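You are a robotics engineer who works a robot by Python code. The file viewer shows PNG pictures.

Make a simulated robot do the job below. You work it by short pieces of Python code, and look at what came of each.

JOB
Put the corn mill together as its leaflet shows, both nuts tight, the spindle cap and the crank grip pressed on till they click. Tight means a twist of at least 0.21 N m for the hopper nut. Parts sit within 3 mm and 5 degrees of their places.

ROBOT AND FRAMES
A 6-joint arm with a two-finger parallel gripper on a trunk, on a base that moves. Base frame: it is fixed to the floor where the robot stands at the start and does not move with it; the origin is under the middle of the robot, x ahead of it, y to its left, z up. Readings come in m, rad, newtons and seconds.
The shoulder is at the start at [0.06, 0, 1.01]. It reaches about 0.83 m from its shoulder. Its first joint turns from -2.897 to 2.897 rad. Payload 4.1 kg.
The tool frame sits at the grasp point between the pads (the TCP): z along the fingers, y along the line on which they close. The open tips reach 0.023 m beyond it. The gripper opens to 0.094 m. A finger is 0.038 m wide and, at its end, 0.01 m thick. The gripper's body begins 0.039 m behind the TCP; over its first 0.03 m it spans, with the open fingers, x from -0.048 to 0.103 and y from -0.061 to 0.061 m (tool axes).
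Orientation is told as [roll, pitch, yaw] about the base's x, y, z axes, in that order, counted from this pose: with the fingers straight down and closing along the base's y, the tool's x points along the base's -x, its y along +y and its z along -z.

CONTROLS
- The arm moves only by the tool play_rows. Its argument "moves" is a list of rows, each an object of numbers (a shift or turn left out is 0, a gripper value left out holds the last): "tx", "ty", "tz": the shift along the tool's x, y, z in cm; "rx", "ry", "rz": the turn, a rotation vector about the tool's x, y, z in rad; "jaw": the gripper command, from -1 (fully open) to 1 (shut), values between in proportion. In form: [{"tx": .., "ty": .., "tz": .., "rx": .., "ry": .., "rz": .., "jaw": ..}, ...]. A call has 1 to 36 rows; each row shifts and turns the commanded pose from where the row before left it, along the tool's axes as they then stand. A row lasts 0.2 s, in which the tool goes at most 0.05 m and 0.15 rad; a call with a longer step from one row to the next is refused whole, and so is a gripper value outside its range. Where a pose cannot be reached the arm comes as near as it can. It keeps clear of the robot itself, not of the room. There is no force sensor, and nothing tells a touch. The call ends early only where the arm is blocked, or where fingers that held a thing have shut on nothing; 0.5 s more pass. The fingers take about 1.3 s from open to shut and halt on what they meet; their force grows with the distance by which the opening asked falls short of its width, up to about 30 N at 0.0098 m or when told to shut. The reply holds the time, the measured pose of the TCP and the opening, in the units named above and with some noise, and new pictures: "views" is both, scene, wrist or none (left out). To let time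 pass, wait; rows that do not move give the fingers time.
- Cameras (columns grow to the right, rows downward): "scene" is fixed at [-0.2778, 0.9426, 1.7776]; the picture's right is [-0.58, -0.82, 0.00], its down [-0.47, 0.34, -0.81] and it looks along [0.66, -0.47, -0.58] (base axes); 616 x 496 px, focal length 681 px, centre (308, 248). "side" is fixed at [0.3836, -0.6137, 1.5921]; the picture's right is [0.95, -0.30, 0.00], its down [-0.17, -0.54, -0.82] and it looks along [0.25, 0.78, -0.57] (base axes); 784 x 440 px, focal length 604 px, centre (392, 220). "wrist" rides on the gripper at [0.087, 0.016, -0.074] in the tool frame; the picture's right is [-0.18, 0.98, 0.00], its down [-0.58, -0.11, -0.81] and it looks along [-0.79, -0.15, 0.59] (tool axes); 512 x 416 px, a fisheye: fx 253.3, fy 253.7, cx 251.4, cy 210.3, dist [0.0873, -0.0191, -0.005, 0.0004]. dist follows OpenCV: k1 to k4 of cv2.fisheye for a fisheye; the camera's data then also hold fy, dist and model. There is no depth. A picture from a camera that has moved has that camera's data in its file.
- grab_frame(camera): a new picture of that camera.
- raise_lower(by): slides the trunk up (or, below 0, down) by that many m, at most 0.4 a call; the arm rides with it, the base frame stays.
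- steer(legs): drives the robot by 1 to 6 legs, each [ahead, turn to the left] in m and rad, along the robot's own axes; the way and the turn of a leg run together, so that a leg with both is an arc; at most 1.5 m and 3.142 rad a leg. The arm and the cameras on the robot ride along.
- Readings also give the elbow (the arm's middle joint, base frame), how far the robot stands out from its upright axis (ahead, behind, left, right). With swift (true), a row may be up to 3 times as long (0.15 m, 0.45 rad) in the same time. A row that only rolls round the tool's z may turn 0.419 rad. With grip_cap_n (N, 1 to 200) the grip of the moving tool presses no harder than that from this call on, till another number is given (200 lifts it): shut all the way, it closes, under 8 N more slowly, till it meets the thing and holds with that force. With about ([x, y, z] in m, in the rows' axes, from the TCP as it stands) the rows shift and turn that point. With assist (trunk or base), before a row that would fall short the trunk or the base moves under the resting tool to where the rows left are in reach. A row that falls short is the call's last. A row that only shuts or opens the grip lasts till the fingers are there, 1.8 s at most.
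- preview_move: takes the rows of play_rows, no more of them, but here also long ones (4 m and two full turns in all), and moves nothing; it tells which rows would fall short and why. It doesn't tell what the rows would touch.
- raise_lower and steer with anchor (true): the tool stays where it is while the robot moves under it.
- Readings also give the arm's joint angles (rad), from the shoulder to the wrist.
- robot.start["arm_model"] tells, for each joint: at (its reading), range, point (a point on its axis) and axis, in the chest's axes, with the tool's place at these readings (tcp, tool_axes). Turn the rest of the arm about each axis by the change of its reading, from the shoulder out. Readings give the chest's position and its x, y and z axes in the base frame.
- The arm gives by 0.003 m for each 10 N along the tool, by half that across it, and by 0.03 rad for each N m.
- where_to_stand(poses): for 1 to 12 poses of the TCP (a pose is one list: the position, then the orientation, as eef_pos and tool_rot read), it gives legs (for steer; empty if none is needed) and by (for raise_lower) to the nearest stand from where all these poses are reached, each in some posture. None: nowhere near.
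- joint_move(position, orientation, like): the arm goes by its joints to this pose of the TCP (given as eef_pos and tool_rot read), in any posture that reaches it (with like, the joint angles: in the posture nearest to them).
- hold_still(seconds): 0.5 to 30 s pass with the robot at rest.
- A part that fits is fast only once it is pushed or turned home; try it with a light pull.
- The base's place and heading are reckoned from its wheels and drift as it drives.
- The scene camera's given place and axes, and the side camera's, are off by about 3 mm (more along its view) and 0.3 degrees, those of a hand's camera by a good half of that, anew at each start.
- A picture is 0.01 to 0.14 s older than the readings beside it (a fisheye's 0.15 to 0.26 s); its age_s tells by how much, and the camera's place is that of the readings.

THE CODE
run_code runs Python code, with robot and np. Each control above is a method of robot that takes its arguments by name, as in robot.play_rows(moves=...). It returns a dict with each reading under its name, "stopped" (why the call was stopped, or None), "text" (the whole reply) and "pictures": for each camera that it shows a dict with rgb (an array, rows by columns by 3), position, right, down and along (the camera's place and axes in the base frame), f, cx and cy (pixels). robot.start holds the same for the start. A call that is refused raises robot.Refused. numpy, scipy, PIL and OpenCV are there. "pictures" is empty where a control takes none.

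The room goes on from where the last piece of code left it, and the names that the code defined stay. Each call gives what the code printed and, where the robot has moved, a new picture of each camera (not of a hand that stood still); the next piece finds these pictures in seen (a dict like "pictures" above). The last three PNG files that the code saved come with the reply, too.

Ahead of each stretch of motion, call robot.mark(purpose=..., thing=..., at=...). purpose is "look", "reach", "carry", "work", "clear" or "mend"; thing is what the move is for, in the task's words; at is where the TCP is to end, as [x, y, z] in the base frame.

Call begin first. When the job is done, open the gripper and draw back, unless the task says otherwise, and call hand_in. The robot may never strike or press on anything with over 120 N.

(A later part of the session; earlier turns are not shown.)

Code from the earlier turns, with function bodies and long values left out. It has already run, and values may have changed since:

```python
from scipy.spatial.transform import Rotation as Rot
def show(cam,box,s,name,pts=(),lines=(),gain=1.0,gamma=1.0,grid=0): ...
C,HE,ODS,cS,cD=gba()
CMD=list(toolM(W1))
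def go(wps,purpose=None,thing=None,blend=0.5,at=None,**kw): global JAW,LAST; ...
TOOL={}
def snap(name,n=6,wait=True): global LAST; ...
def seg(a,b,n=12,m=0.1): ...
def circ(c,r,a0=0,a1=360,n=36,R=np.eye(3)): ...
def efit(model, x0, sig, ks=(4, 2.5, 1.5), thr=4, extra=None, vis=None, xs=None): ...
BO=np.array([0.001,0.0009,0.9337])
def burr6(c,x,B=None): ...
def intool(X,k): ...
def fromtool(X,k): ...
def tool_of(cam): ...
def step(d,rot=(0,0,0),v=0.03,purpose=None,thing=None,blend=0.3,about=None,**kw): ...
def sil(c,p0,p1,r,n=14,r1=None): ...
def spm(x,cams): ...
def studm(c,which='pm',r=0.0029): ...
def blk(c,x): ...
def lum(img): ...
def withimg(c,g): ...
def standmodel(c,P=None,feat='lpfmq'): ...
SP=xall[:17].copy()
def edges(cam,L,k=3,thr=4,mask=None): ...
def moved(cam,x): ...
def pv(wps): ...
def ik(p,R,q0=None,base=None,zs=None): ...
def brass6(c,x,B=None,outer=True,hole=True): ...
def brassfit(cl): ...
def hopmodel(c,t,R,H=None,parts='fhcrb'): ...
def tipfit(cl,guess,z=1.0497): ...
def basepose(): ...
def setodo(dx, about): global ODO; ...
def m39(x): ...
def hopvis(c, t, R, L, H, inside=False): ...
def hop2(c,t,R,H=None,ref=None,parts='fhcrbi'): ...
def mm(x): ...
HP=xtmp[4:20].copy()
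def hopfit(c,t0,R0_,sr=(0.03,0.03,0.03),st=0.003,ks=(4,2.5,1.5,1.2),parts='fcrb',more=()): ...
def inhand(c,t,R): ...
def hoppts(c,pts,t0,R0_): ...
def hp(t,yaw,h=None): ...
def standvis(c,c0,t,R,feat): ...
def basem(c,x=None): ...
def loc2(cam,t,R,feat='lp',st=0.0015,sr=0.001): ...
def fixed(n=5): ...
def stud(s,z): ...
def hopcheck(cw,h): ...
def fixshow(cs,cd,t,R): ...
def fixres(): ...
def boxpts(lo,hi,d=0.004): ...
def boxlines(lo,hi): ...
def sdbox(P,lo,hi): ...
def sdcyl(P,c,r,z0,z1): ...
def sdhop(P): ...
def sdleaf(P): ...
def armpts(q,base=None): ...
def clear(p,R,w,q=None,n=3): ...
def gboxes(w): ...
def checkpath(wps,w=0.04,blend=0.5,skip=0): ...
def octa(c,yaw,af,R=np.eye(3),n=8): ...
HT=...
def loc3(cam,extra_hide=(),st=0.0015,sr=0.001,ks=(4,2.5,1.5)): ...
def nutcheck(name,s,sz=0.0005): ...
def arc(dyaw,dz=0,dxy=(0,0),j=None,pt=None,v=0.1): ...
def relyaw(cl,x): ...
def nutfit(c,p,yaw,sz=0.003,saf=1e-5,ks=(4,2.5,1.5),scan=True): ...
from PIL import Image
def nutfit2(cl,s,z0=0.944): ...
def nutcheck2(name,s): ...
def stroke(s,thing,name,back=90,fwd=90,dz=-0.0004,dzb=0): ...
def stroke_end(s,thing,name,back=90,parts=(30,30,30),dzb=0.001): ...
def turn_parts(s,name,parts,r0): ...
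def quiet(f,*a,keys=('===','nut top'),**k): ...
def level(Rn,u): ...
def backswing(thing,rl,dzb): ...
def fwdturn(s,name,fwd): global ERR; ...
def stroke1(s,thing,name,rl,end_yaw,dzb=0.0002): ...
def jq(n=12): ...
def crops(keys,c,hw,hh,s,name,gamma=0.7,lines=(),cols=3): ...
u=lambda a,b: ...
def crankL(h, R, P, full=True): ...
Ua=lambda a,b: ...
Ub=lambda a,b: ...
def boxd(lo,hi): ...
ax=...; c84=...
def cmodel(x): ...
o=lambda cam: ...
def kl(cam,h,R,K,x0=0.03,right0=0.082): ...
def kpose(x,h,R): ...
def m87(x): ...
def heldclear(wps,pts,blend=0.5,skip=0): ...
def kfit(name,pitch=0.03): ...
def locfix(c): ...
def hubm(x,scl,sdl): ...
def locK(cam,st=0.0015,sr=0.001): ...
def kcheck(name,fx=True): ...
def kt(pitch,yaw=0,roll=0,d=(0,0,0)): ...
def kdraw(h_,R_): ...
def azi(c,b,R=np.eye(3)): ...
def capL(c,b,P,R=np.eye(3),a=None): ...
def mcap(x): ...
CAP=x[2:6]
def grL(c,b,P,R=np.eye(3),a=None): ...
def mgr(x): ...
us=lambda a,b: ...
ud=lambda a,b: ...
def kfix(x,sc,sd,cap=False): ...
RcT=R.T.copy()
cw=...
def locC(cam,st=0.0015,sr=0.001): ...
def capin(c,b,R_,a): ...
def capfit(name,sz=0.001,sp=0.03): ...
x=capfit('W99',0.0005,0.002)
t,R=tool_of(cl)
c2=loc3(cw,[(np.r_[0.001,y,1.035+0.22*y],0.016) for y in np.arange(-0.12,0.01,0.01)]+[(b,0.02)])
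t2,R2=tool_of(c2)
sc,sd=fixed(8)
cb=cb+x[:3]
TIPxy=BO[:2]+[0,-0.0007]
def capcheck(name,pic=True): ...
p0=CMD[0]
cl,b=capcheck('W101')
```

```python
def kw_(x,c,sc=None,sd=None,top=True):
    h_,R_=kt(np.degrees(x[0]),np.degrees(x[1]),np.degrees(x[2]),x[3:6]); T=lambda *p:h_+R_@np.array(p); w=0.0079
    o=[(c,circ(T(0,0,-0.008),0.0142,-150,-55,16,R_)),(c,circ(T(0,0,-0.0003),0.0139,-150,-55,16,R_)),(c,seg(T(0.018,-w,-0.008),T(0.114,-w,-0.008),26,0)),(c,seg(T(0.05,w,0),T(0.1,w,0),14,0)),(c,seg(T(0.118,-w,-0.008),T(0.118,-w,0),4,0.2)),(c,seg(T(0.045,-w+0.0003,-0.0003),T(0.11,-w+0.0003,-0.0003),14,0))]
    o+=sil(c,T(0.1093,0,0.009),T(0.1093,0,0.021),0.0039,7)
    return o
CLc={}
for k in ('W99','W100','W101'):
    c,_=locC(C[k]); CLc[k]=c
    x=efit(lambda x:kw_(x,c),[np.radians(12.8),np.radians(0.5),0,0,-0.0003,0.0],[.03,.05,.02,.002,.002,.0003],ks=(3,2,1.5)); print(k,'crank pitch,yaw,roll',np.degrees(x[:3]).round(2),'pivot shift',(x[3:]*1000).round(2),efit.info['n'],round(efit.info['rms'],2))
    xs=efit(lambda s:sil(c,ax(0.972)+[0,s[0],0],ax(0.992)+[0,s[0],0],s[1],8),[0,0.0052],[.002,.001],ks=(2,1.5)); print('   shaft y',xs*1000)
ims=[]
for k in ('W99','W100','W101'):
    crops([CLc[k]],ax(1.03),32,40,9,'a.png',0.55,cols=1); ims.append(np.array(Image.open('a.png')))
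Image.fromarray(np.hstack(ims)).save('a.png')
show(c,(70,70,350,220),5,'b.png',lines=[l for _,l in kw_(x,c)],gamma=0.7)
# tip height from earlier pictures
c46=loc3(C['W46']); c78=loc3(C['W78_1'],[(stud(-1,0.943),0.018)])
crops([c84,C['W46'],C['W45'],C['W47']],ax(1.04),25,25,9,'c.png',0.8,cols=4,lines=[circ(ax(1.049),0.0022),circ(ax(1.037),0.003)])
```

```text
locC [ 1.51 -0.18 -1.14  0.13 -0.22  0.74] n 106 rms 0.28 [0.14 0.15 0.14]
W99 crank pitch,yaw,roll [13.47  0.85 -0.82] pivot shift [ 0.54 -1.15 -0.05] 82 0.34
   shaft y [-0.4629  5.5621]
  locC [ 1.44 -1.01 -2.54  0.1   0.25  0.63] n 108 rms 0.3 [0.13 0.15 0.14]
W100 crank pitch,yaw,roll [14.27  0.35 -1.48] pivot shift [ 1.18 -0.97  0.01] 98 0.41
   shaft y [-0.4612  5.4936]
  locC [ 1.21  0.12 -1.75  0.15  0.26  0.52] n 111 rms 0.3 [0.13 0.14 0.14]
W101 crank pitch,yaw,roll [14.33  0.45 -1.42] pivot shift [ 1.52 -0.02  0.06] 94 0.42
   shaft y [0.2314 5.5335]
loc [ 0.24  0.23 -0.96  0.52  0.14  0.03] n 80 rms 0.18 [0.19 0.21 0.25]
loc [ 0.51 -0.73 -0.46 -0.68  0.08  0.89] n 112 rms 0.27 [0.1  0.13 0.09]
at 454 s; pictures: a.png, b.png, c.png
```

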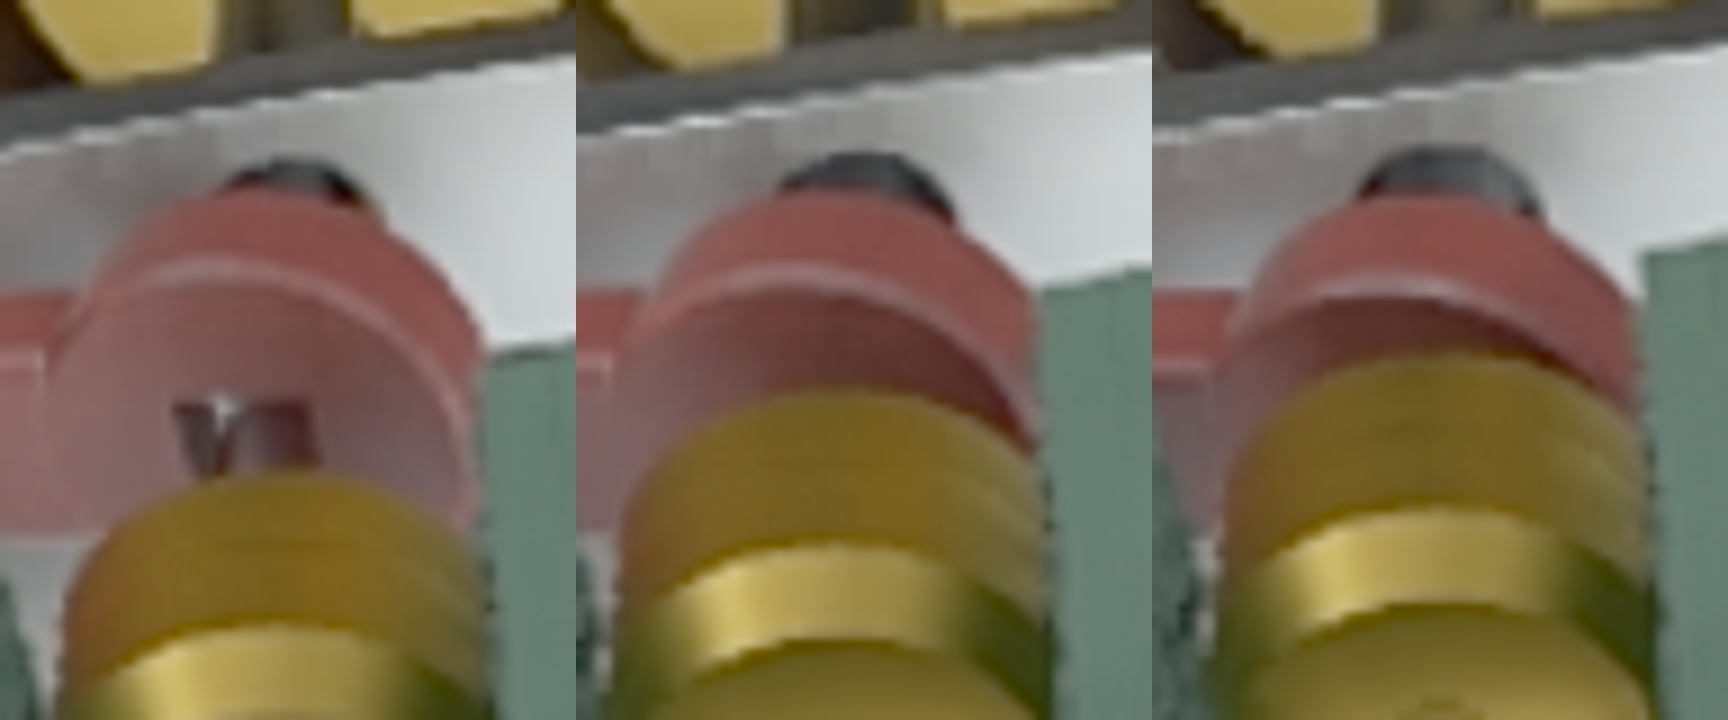

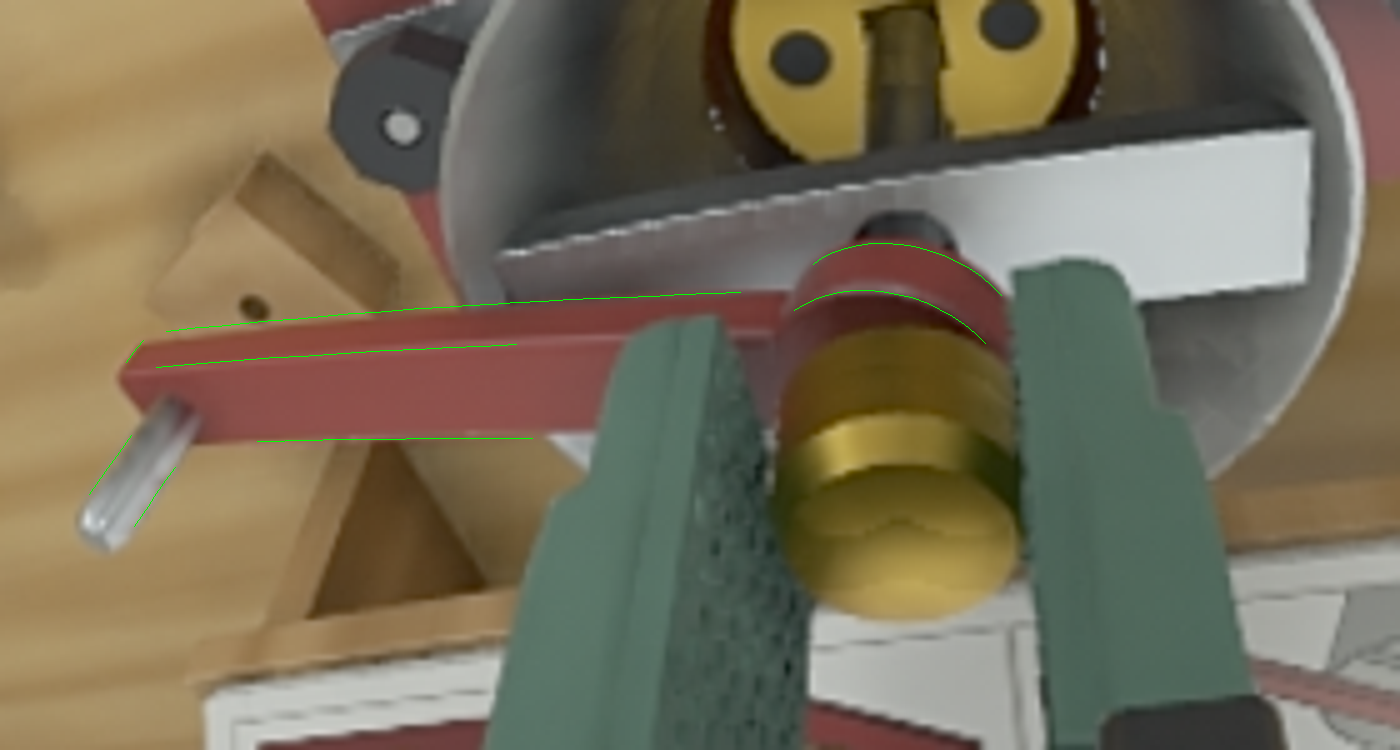

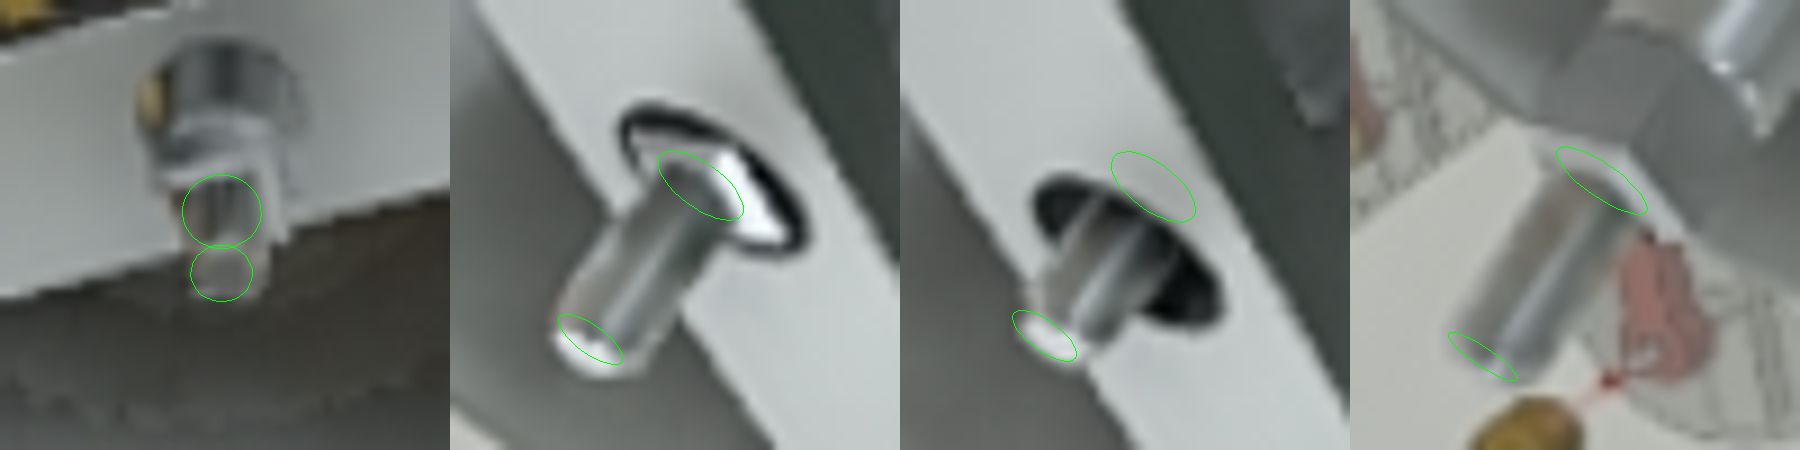

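```python
sc,sd=fixed(16)
bb=b.copy()
for c,nm,i in ((sd,'side',1),(sc,'scene',0)):
    d=c.t-bb; e=np.array([-d[1],d[0],0]); e/=np.linalg.norm(e)
    s=efit(lambda s:[sil(c,bb+e*s[0]+[0,0,0.002],bb+e*s[0]+[0,0,0.009],CAP[0],5)[i]],[0],[.003],ks=(2,1.5),thr=2); 
    s2=efit(lambda s:sil(c,ax(1.017)+e*s[0],ax(1.021)+e*s[0],s[1],3),[0,0.006],[.003,.001],ks=(1.5,1.5),thr=2)
    print(nm,'e',e.round(2),'cap',round(((bb-ax(0))@e+s[0])*1000,2),'(wrist est',round((bb-ax(0))@e*1000,2),') shaft',(s2*1000).round(2))
xk=efit(lambda x:kfix(x,sc,sd,True),[np.radians(13.5),0,0,0,0,0.001],[.1,.05,.01,.001,.001,.003],ks=(2,1.5,1.5)); print('crank pitch,yaw,roll',np.degrees(xk[:3]),'pivot shift',xk[3:]*1000,efit.info['n'],efit.info['rms'])
crops([sd,C['D97'],sc,C['S97']],np.r_[0,0,1.04],16,18,24,'b.png',0.7,cols=2,lines=[circ(ax(1.049),0.003),circ(b,CAP[0])])
```

```text
side e [ 0.82 -0.57  0.  ] cap -1.15 (wrist est -0.52 ) shaft [0.47 5.95]
scene e [-0.8 -0.6  0. ] cap -3.6 (wrist est 0.33 ) shaft [-1.41  5.37]
crank pitch,yaw,roll [13.5586  0.4061 -0.3473] pivot shift [0.5482 1.0836 1.7254] 87 0.3033961372739168
at 454 s; pictures: b.png
```

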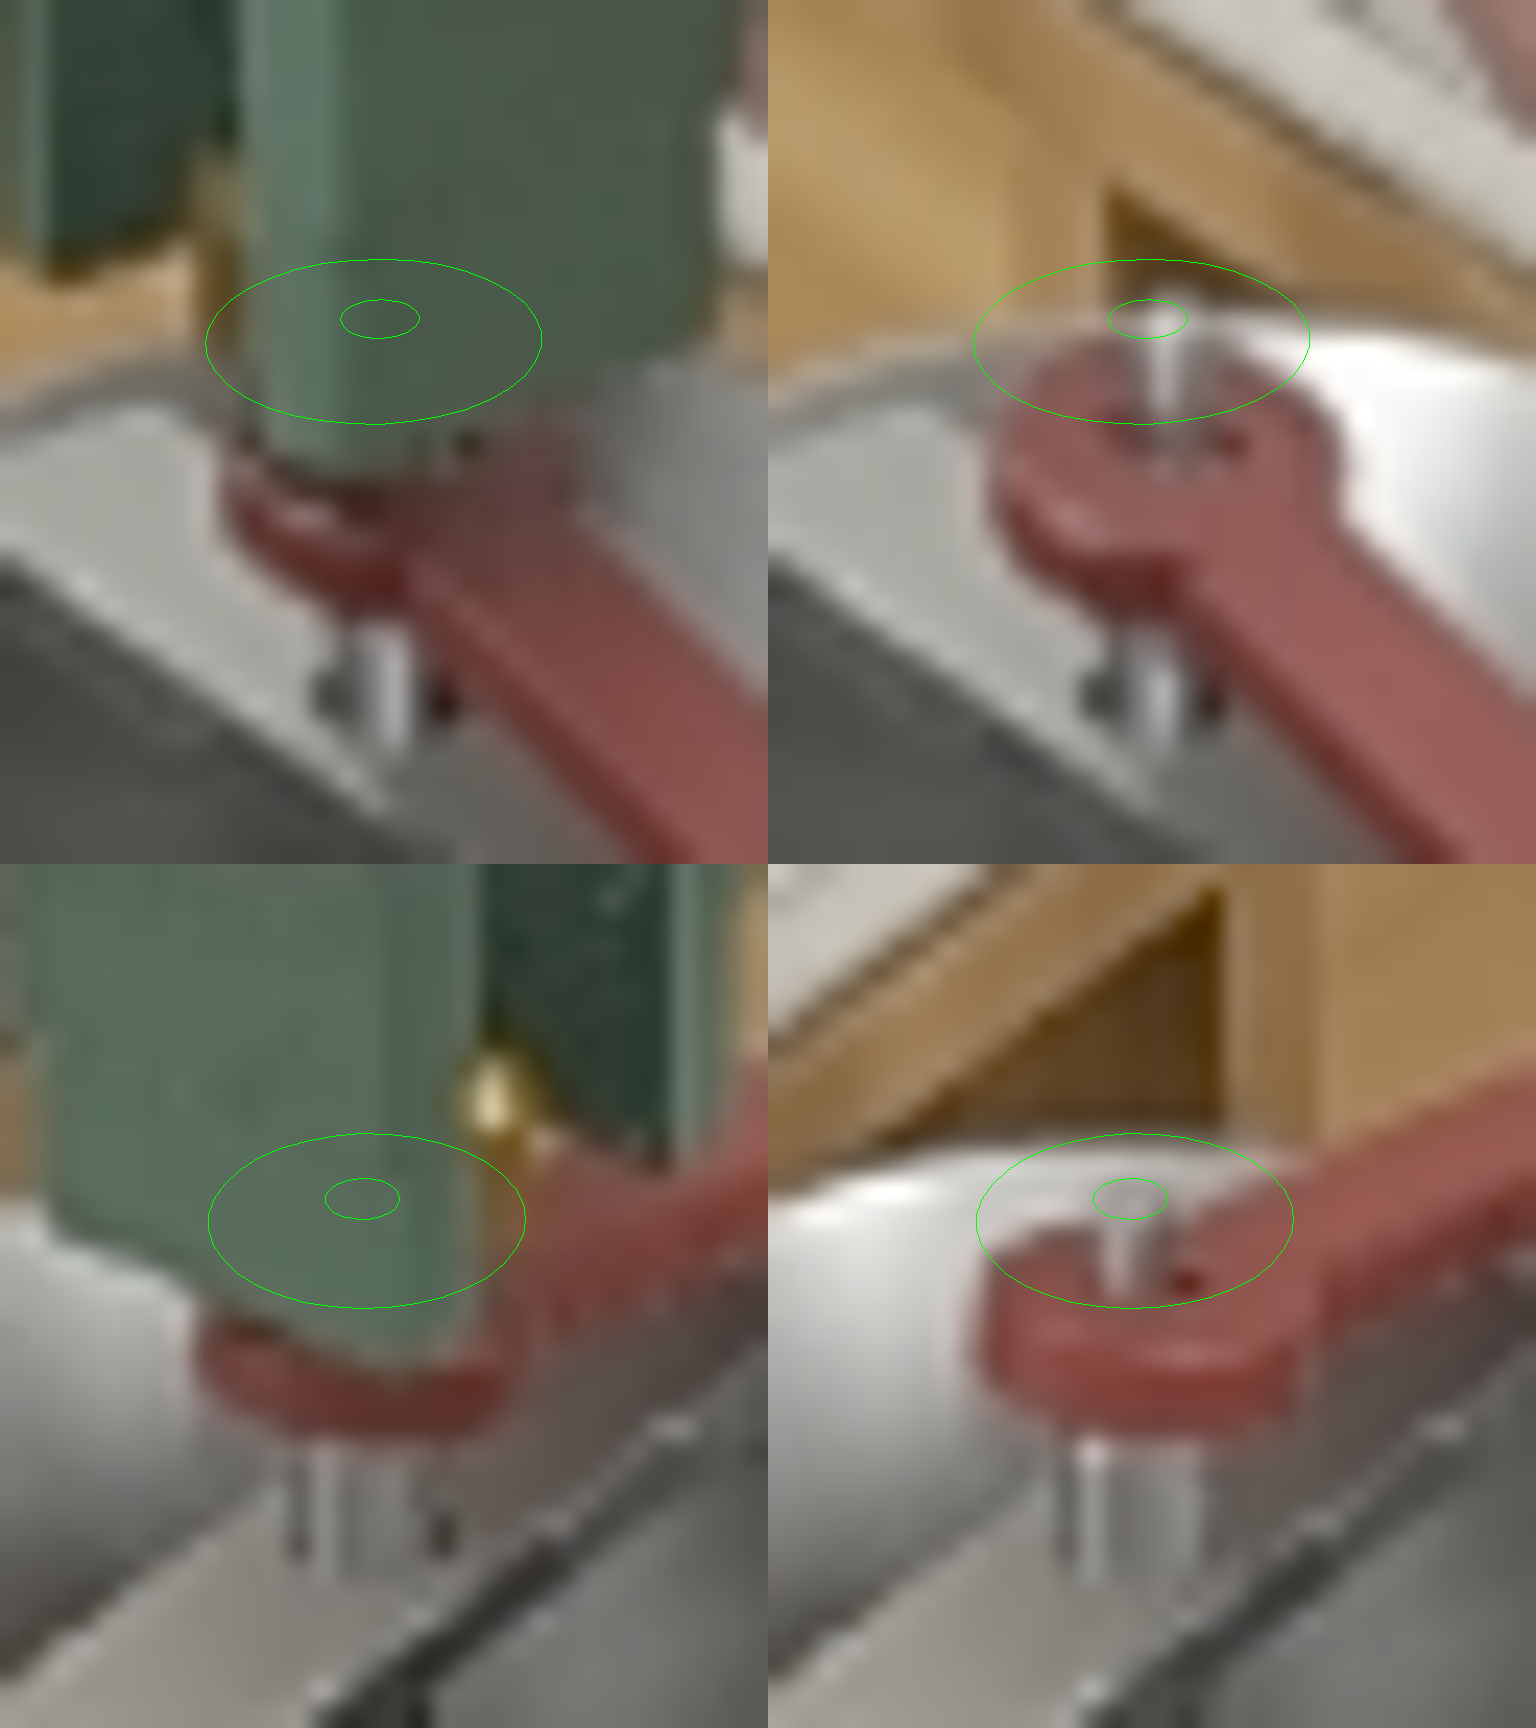

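```python
p0=CMD[0]
go([(p0+[0,0,0.0028],None,0.01),(p0+[0.0018,-0.0004,0.0028],None,0.005),(p0+[0.0018,-0.0004,0.0],None,0.006)],'mend','spindle cap',blend=0.2)
TIPxy=BO[:2]+[0.001,0]
cl,b=capcheck('W102')
```

```text
tool [ 0.0008 -0.0003  1.072 ] [ 0.04 -0.29  0.1 ] err mm [ 1.96 -2.54 -1.03] deg [0.38 0.22 0.04] spread [-0.6  0.6  1.5 -0.5  0.4  2.2]
  stopped None grip 0.0253 q [0.007, 0.141, 0.0, 1.73, 0.002, 1.276, -0.003] trunk [-0.44, 0.15] t 455.4
tool [ 0.0005 -0.0002  1.072 ] [ 0.04 -0.22  0.09] err mm [ 1.69 -2.45 -1.01] deg [0.38 0.15 0.04] spread [-0.6  0.6  1.5 -0.4  0.4  2.7]
  locC [ 1.21 -0.09 -0.9   0.34  0.17  0.32] n 109 rms 0.3 [0.13 0.14 0.14]
  cap in hand [ 0.42  0.11 -0.33] pitch 0.4 57 0.2 [0.23 0.08 0.24 4.68]
  cap-tip [ 0.64 -1.51] bottom z 1044.9 (rigid [ 1.06 -1.63] 1044.56 ) z lag -1.92
at 456 s; pictures: scene, wrist, side, b.png, a.png
```

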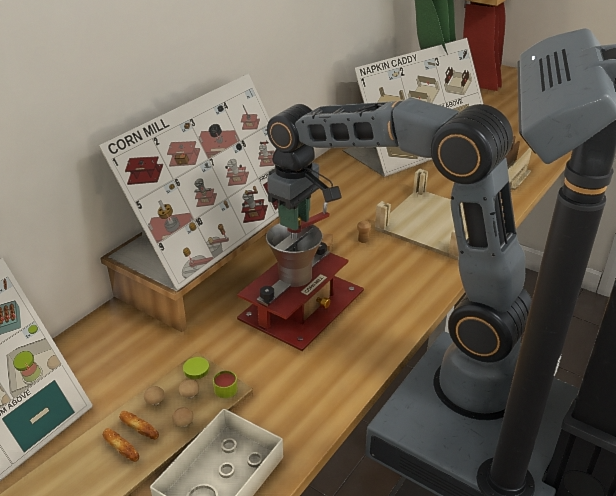

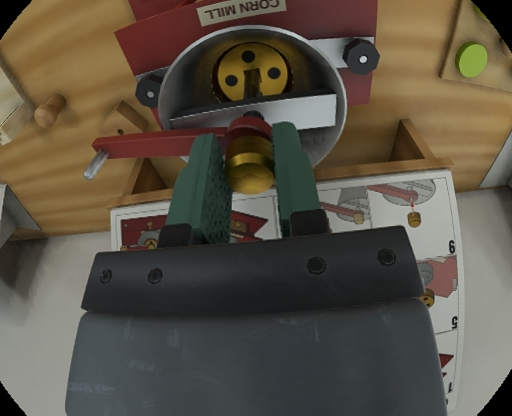

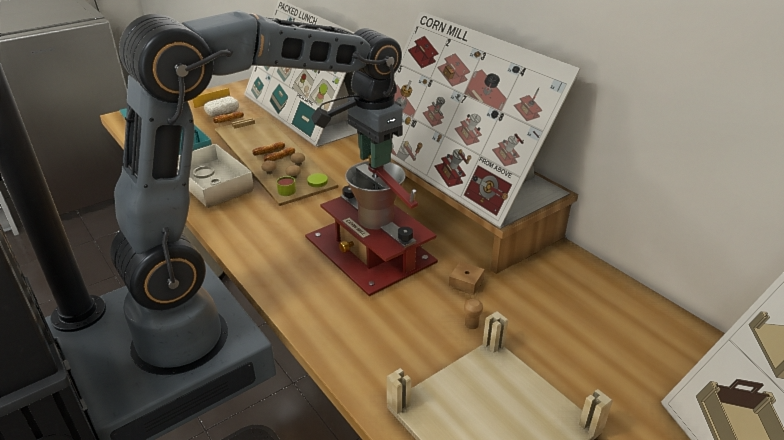

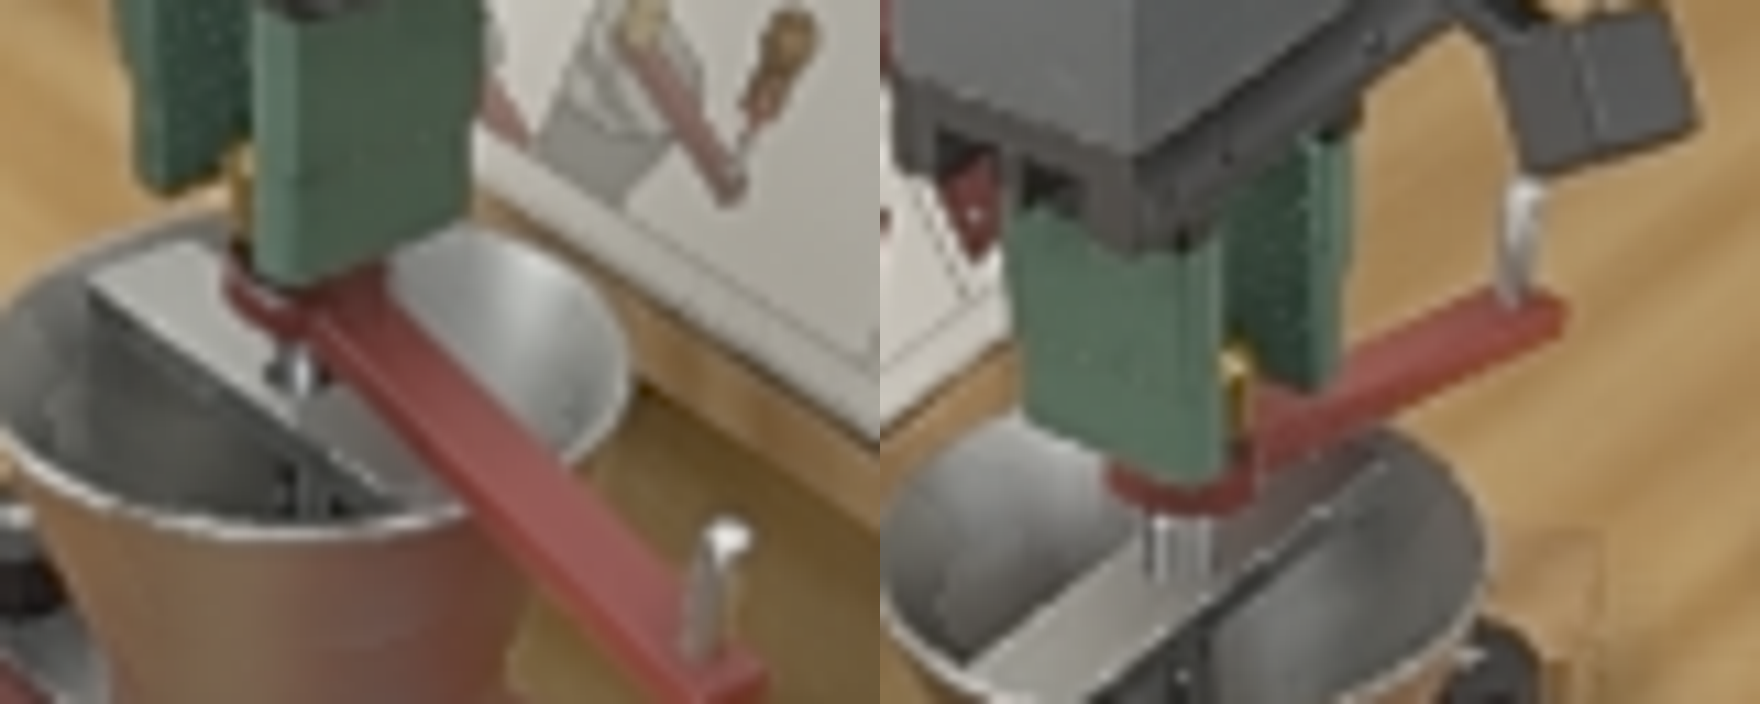

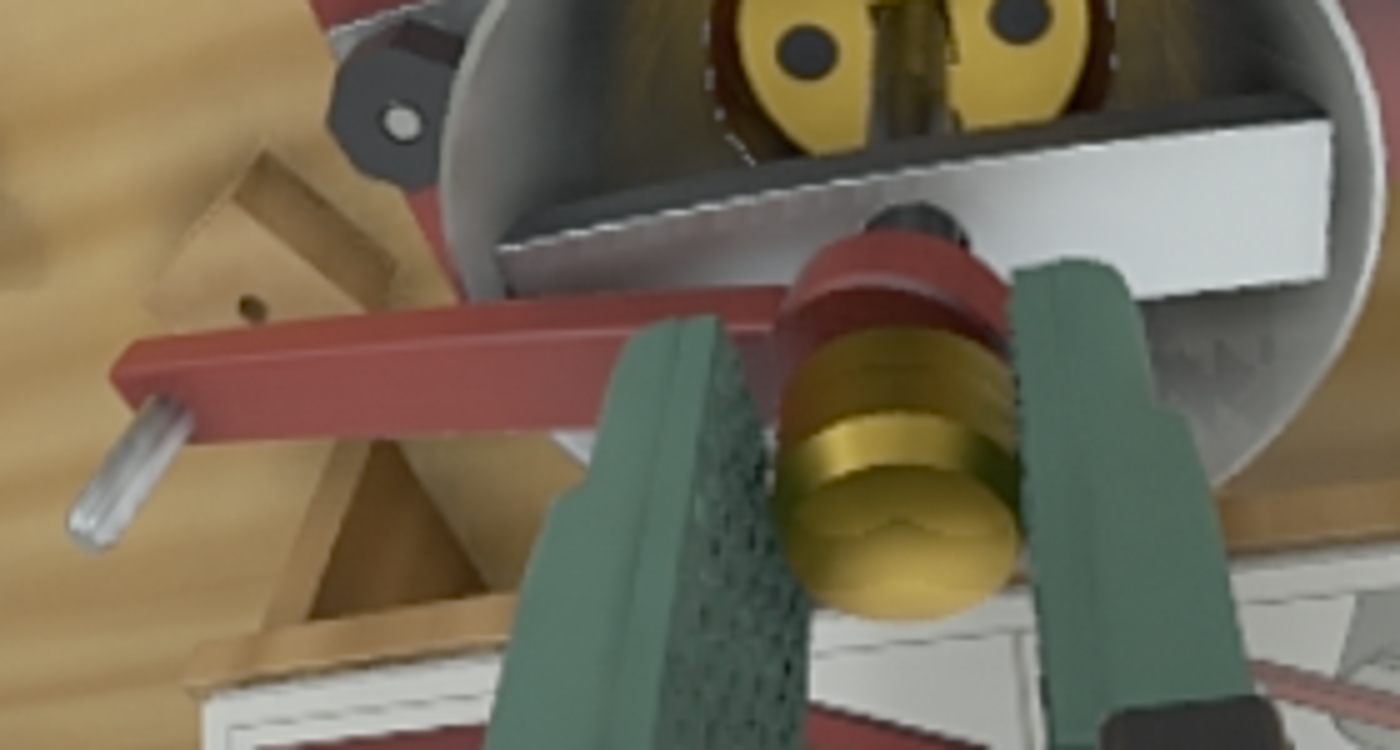

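```python
p0=CMD[0]
go([(p0+[-0.0005,0.0011,-0.001],None,0.006),(p0+[-0.0005,0.0011,-0.0075],None,0.007)],'work','spindle cap',blend=0.3)
cl,b=capcheck('W103')
def kstate(name,p0=5):
    xk=efit(lambda x:kfix(x,C['S'+name],C['D'+name],True),[np.radians(p0),0,0,0,0,0.0005],[.1,.05,.01,.001,.001,.002],ks=(3,2,1.5,1.5)); print('  crank pitch,yaw,roll',np.degrees(xk[:3]).round(2),'pivot shift',(xk[3:]*1000).round(2),efit.info['n'],round(efit.info['rms'],2)); return xk
```

```text
tool [-0.0003  0.0017  1.068 ] [ 0.07 -0.11  0.23] err mm [ 1.39 -1.61  2.55] deg [0.52 0.05 0.07] spread [-0.5  0.1 -0.  -0.4  0.6  0.6]
  stopped None grip 0.0253 q [0.003, 0.141, 0.0, 1.745, 0.005, 1.258, -0.002] trunk [-0.44, 0.15] t 458.0
tool [-0.0004  0.002   1.0675] [ 0.05 -0.13  0.19] err mm [ 1.26 -1.33  1.98] deg [0.47 0.07 0.05] spread [-0.5  0.2 -0.  -0.4  0.3  0.3]
  locC [ 1.34 -0.42 -1.78  0.47  0.37  0.41] n 110 rms 0.31 [0.12 0.14 0.13]
  cap in hand [ 0.77  0.12 -0.82] pitch 0.21 50 0.23 [0.27 0.08 0.31 5.31]
  cap-tip [-0.49  0.45] bottom z 1039.96 (rigid [0.27 0.33] 1039.15 ) z lag 0.16
at 458 s; pictures: scene, wrist, side, b.png, a.png
```

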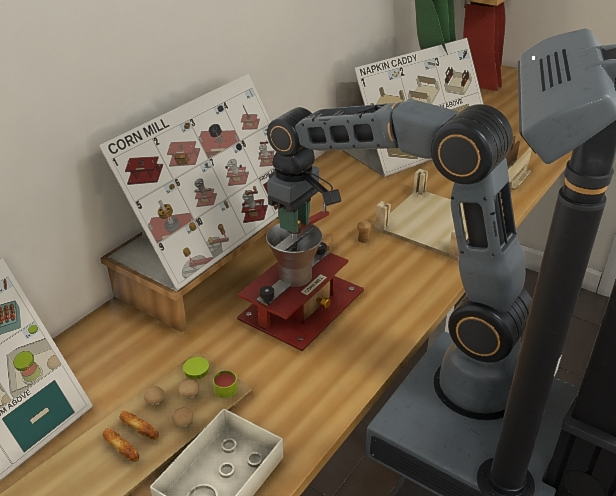

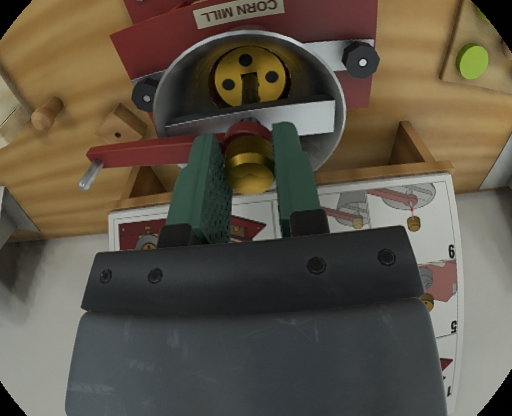

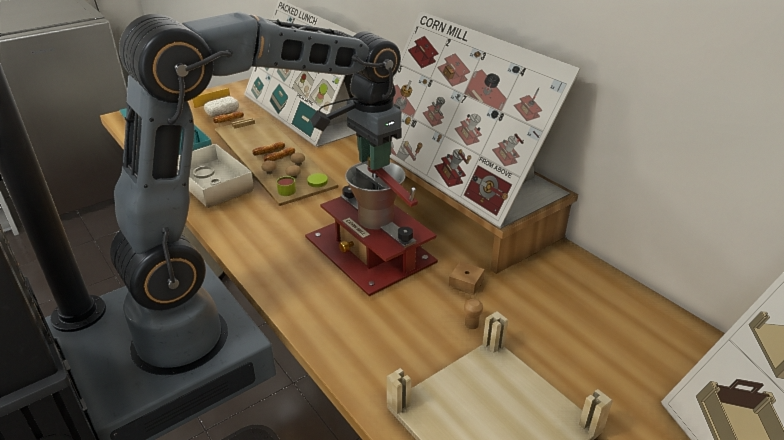

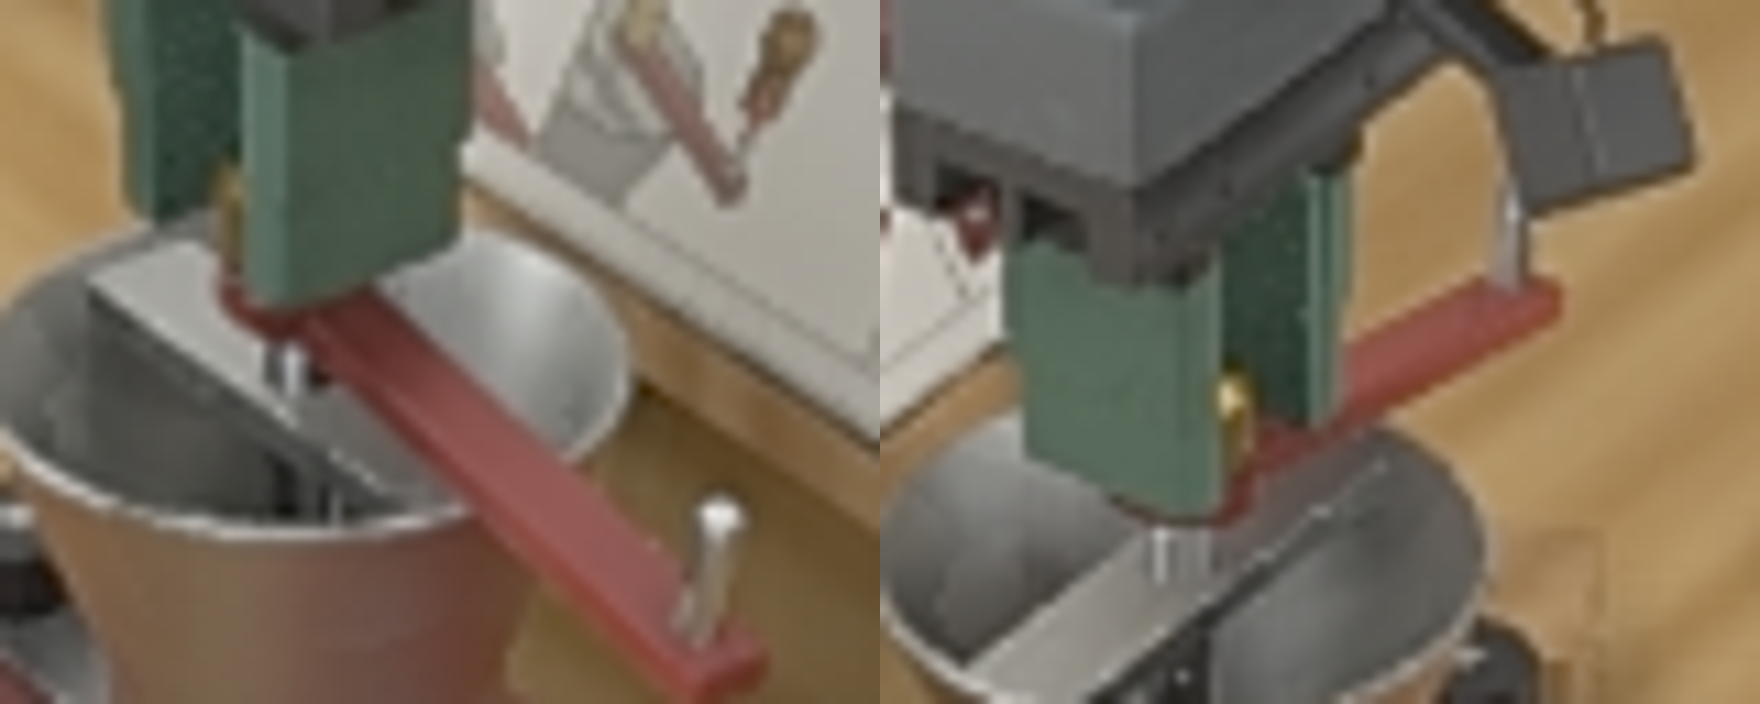

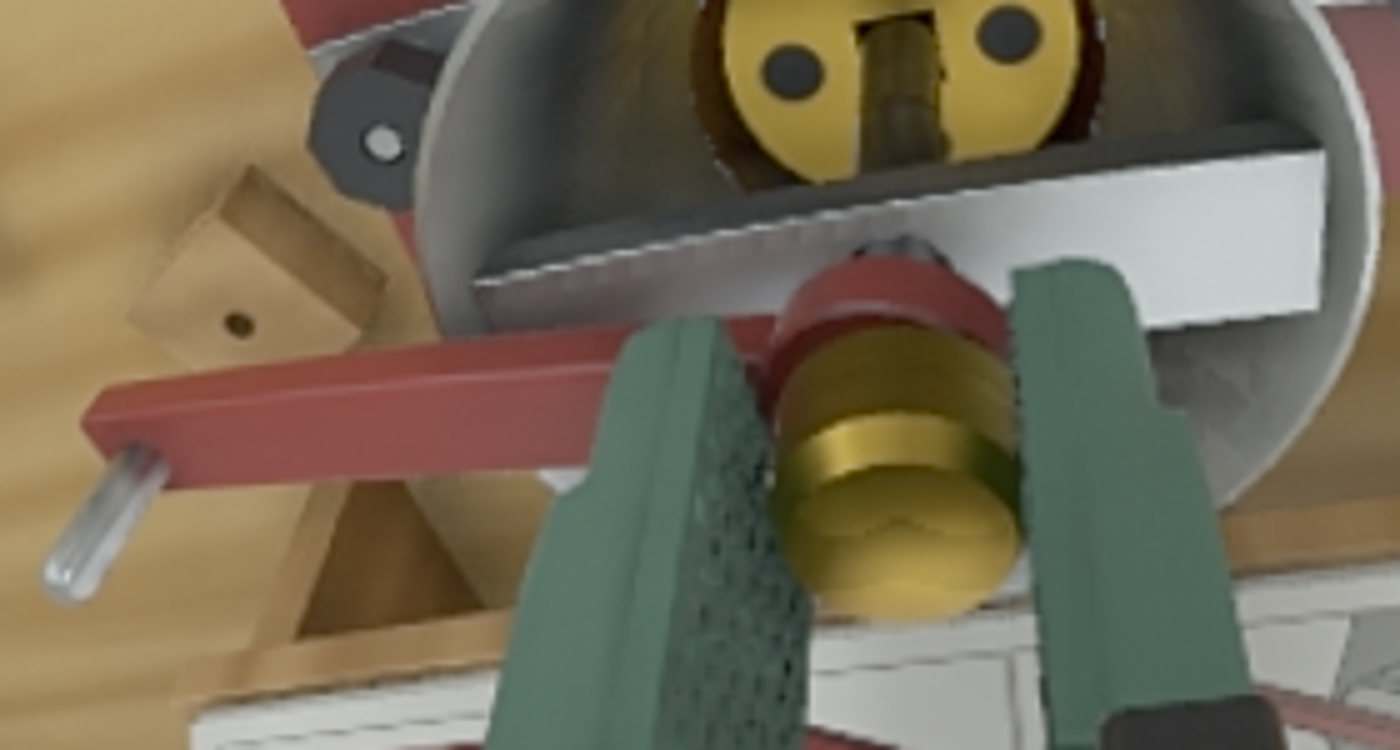

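```python
kstate('W103',11)
step([0,-0.0002,-0.005],v=0.006)
cl,b=capcheck('W104')
```

```text
crank pitch,yaw,roll [10.38 -0.02 -0.25] pivot shift [0.49 0.46 0.14] 87 0.31
tool [-0.0005  0.0028  1.0647] [0.02 0.09 0.17] err mm [ 1.16 -0.37  4.24] deg [ 0.45 -0.16  0.02] spread [-1.4  0.9 -1.2 -0.9  0.2  0.4]
  stopped None grip 0.0253 q [0.0, 0.14, 0.0, 1.756, 0.003, 1.244, 0.003] trunk [-0.44, 0.15] t 459.9
tool [-0.0004  0.0028  1.0647] [0.02 0.09 0.17] err mm [ 1.26 -0.33  4.23] deg [ 0.45 -0.16  0.02] spread [-1.4  0.8 -1.2 -1.   0.1  0.4]
  locC [ 0.66 -0.69 -1.35  0.35  0.45  0.22] n 111 rms 0.31 [0.12 0.13 0.13]
  cap in hand [ 0.76  0.13 -0.59] pitch 0.67 49 0.24 [0.28 0.08 0.3  5.54]
  cap-tip [-1.08  0.95] bottom z 1037.43 (rigid [-0.32  0.82] 1036.83 ) z lag 2.84
at 460 s; pictures: scene, wrist, side, b.png, a.png
```

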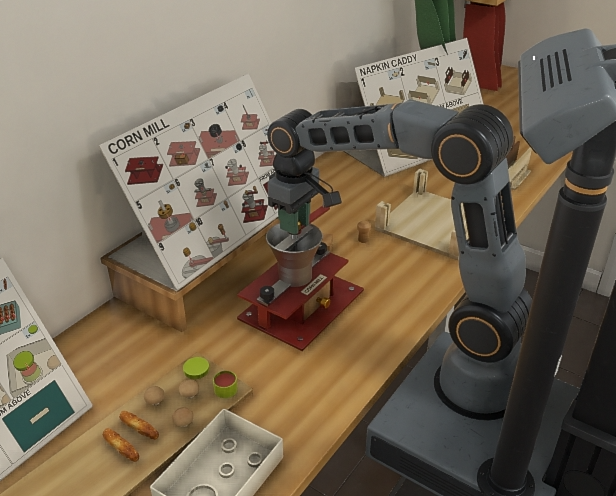

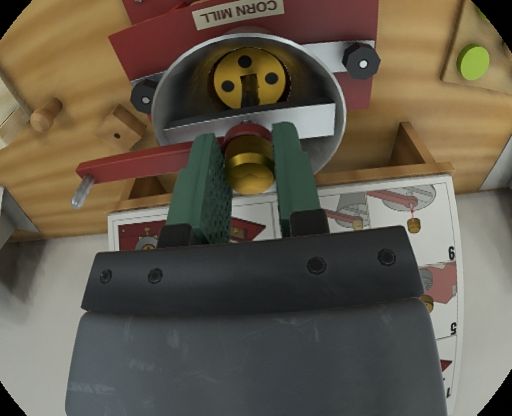

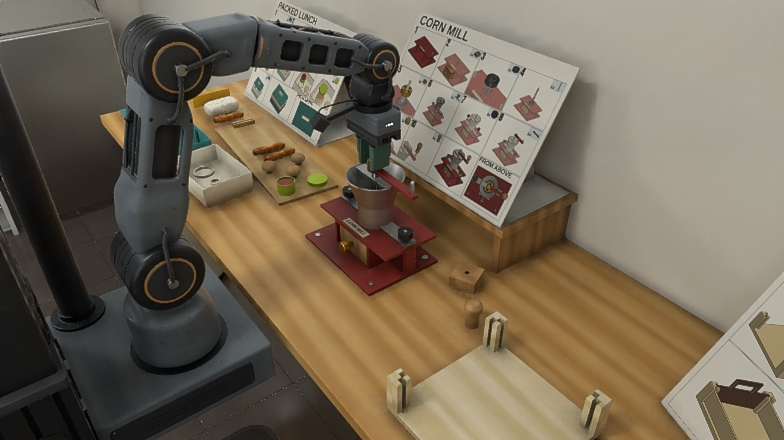

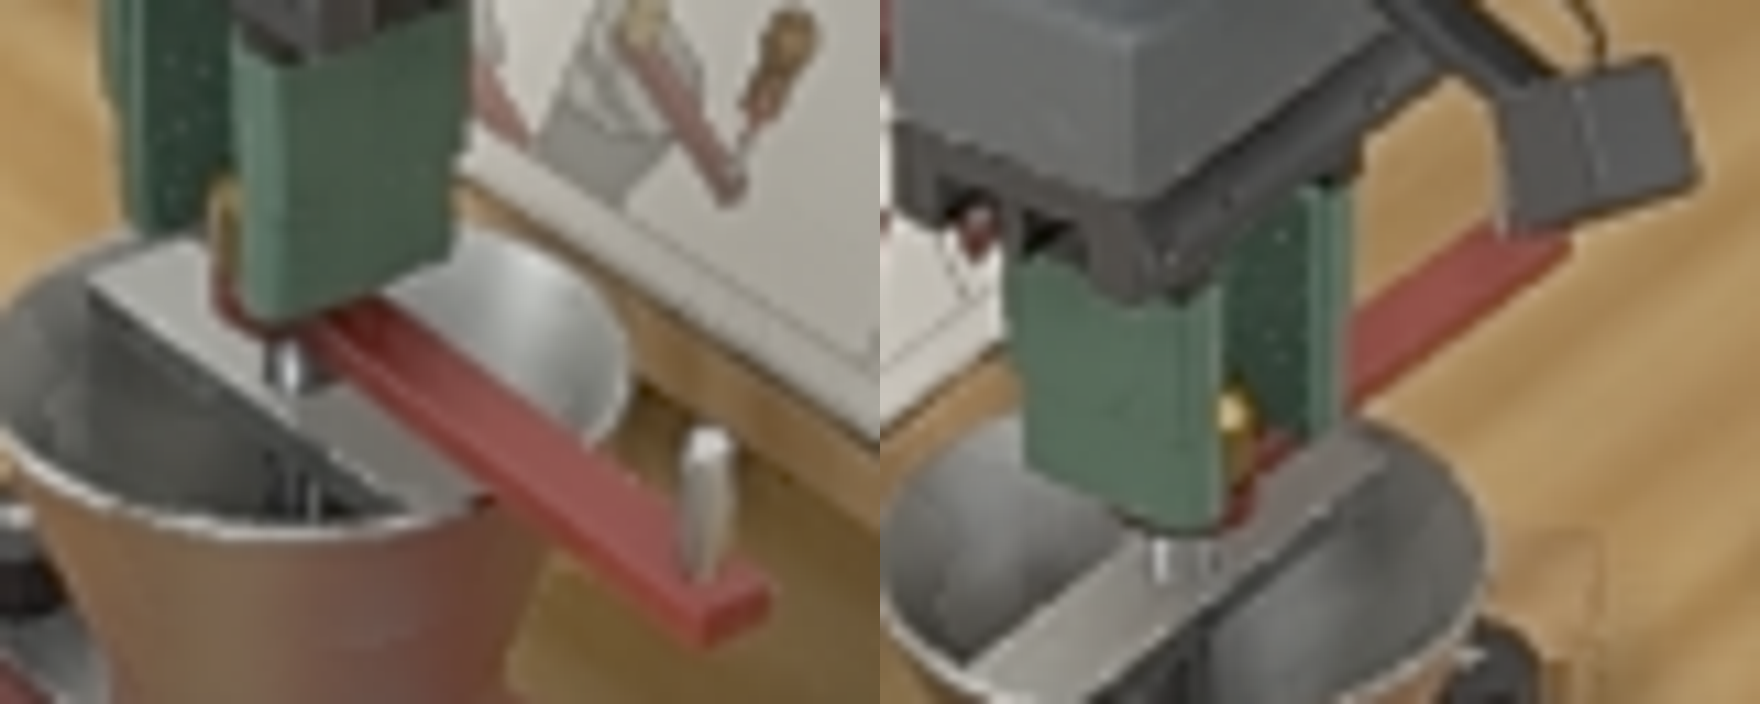

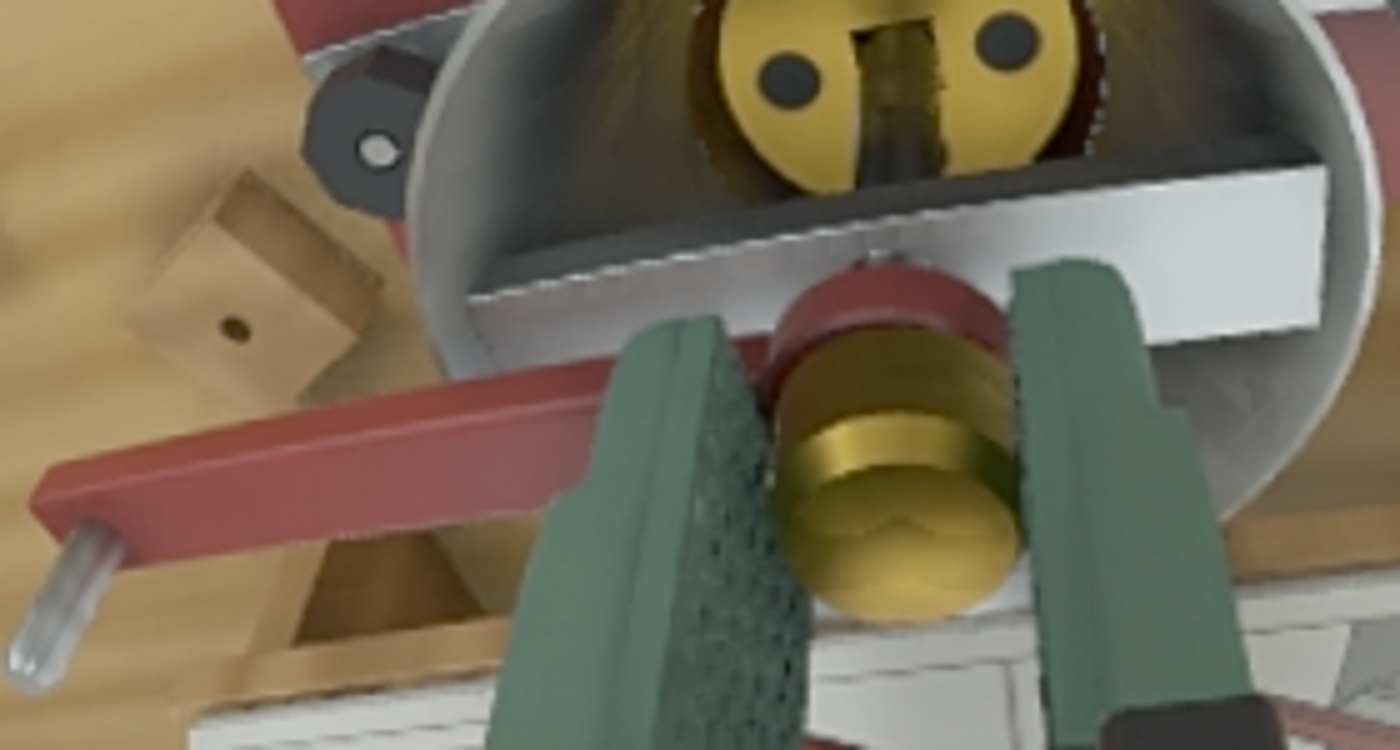

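```python
def kwrist(c,p0=3,y0=0):
    x=efit(lambda x:kw_(x,c),[np.radians(p0),np.radians(y0),0,0.0005,0.0,0.0],[.05,.05,.02,.002,.002,.0005],ks=(4,2.5,1.5,1.5)); print('  crank (wrist) pitch,yaw,roll',np.degrees(x[:3]).round(2),'pivot shift',(x[3:]*1000).round(2),efit.info['n'],round(efit.info['rms'],2)); return x
kstate('W104',3); kwrist(cl)
step([0,-0.0007,-0.0035],v=0.006)
cl,b=capcheck('W105'); kstate('W105',1); kwrist(cl,1.5);
```

```text
crank pitch,yaw,roll [ 3.77  0.5  -0.22] pivot shift [-0.08  0.76 -0.05] 83 0.27
  crank (wrist) pitch,yaw,roll [ 4.8   1.44 -1.29] pivot shift [-0.61  0.44  0.07] 89 0.32
tool [0.0001 0.0012 1.0634] [0.06 0.11 0.16] err mm [ 1.76 -1.21  6.45] deg [ 0.44 -0.17  0.07] spread [-1.9  0.2  1.  -1.9  0.4  1.2]
  stopped None grip 0.0253 q [0.003, 0.141, 0.0, 1.758, 0.003, 1.241, 0.0] trunk [-0.44, 0.15] t 461.5
tool [0.     0.0013 1.0631] [0.07 0.11 0.12] err mm [ 1.68 -1.15  6.07] deg [ 0.4  -0.17  0.07] spread [-1.8  0.1  1.  -2.   0.2 -0.3]
  locC [ 0.3  -0.38 -0.75  0.48  0.35  0.13] n 109 rms 0.31 [0.12 0.14 0.13]
  cap in hand [ 0.57  0.13 -0.44] pitch 0.54 56 0.24 [0.28 0.08 0.27 5.19]
  cap-tip [-0.81 -0.28] bottom z 1036.23 (rigid [-0.24 -0.41] 1035.78 ) z lag 5.29
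  crank pitch,yaw,roll [ 0.44 -0.36 -0.27] pivot shift [-0.05 -0.91 -0.19] 83 0.28
  crank (wrist) pitch,yaw,roll [ 2.12  1.49 -1.29] pivot shift [-0.71 -0.47  0.12] 89 0.36
at 462 s; pictures: scene, wrist, side, b.png, a.png
```

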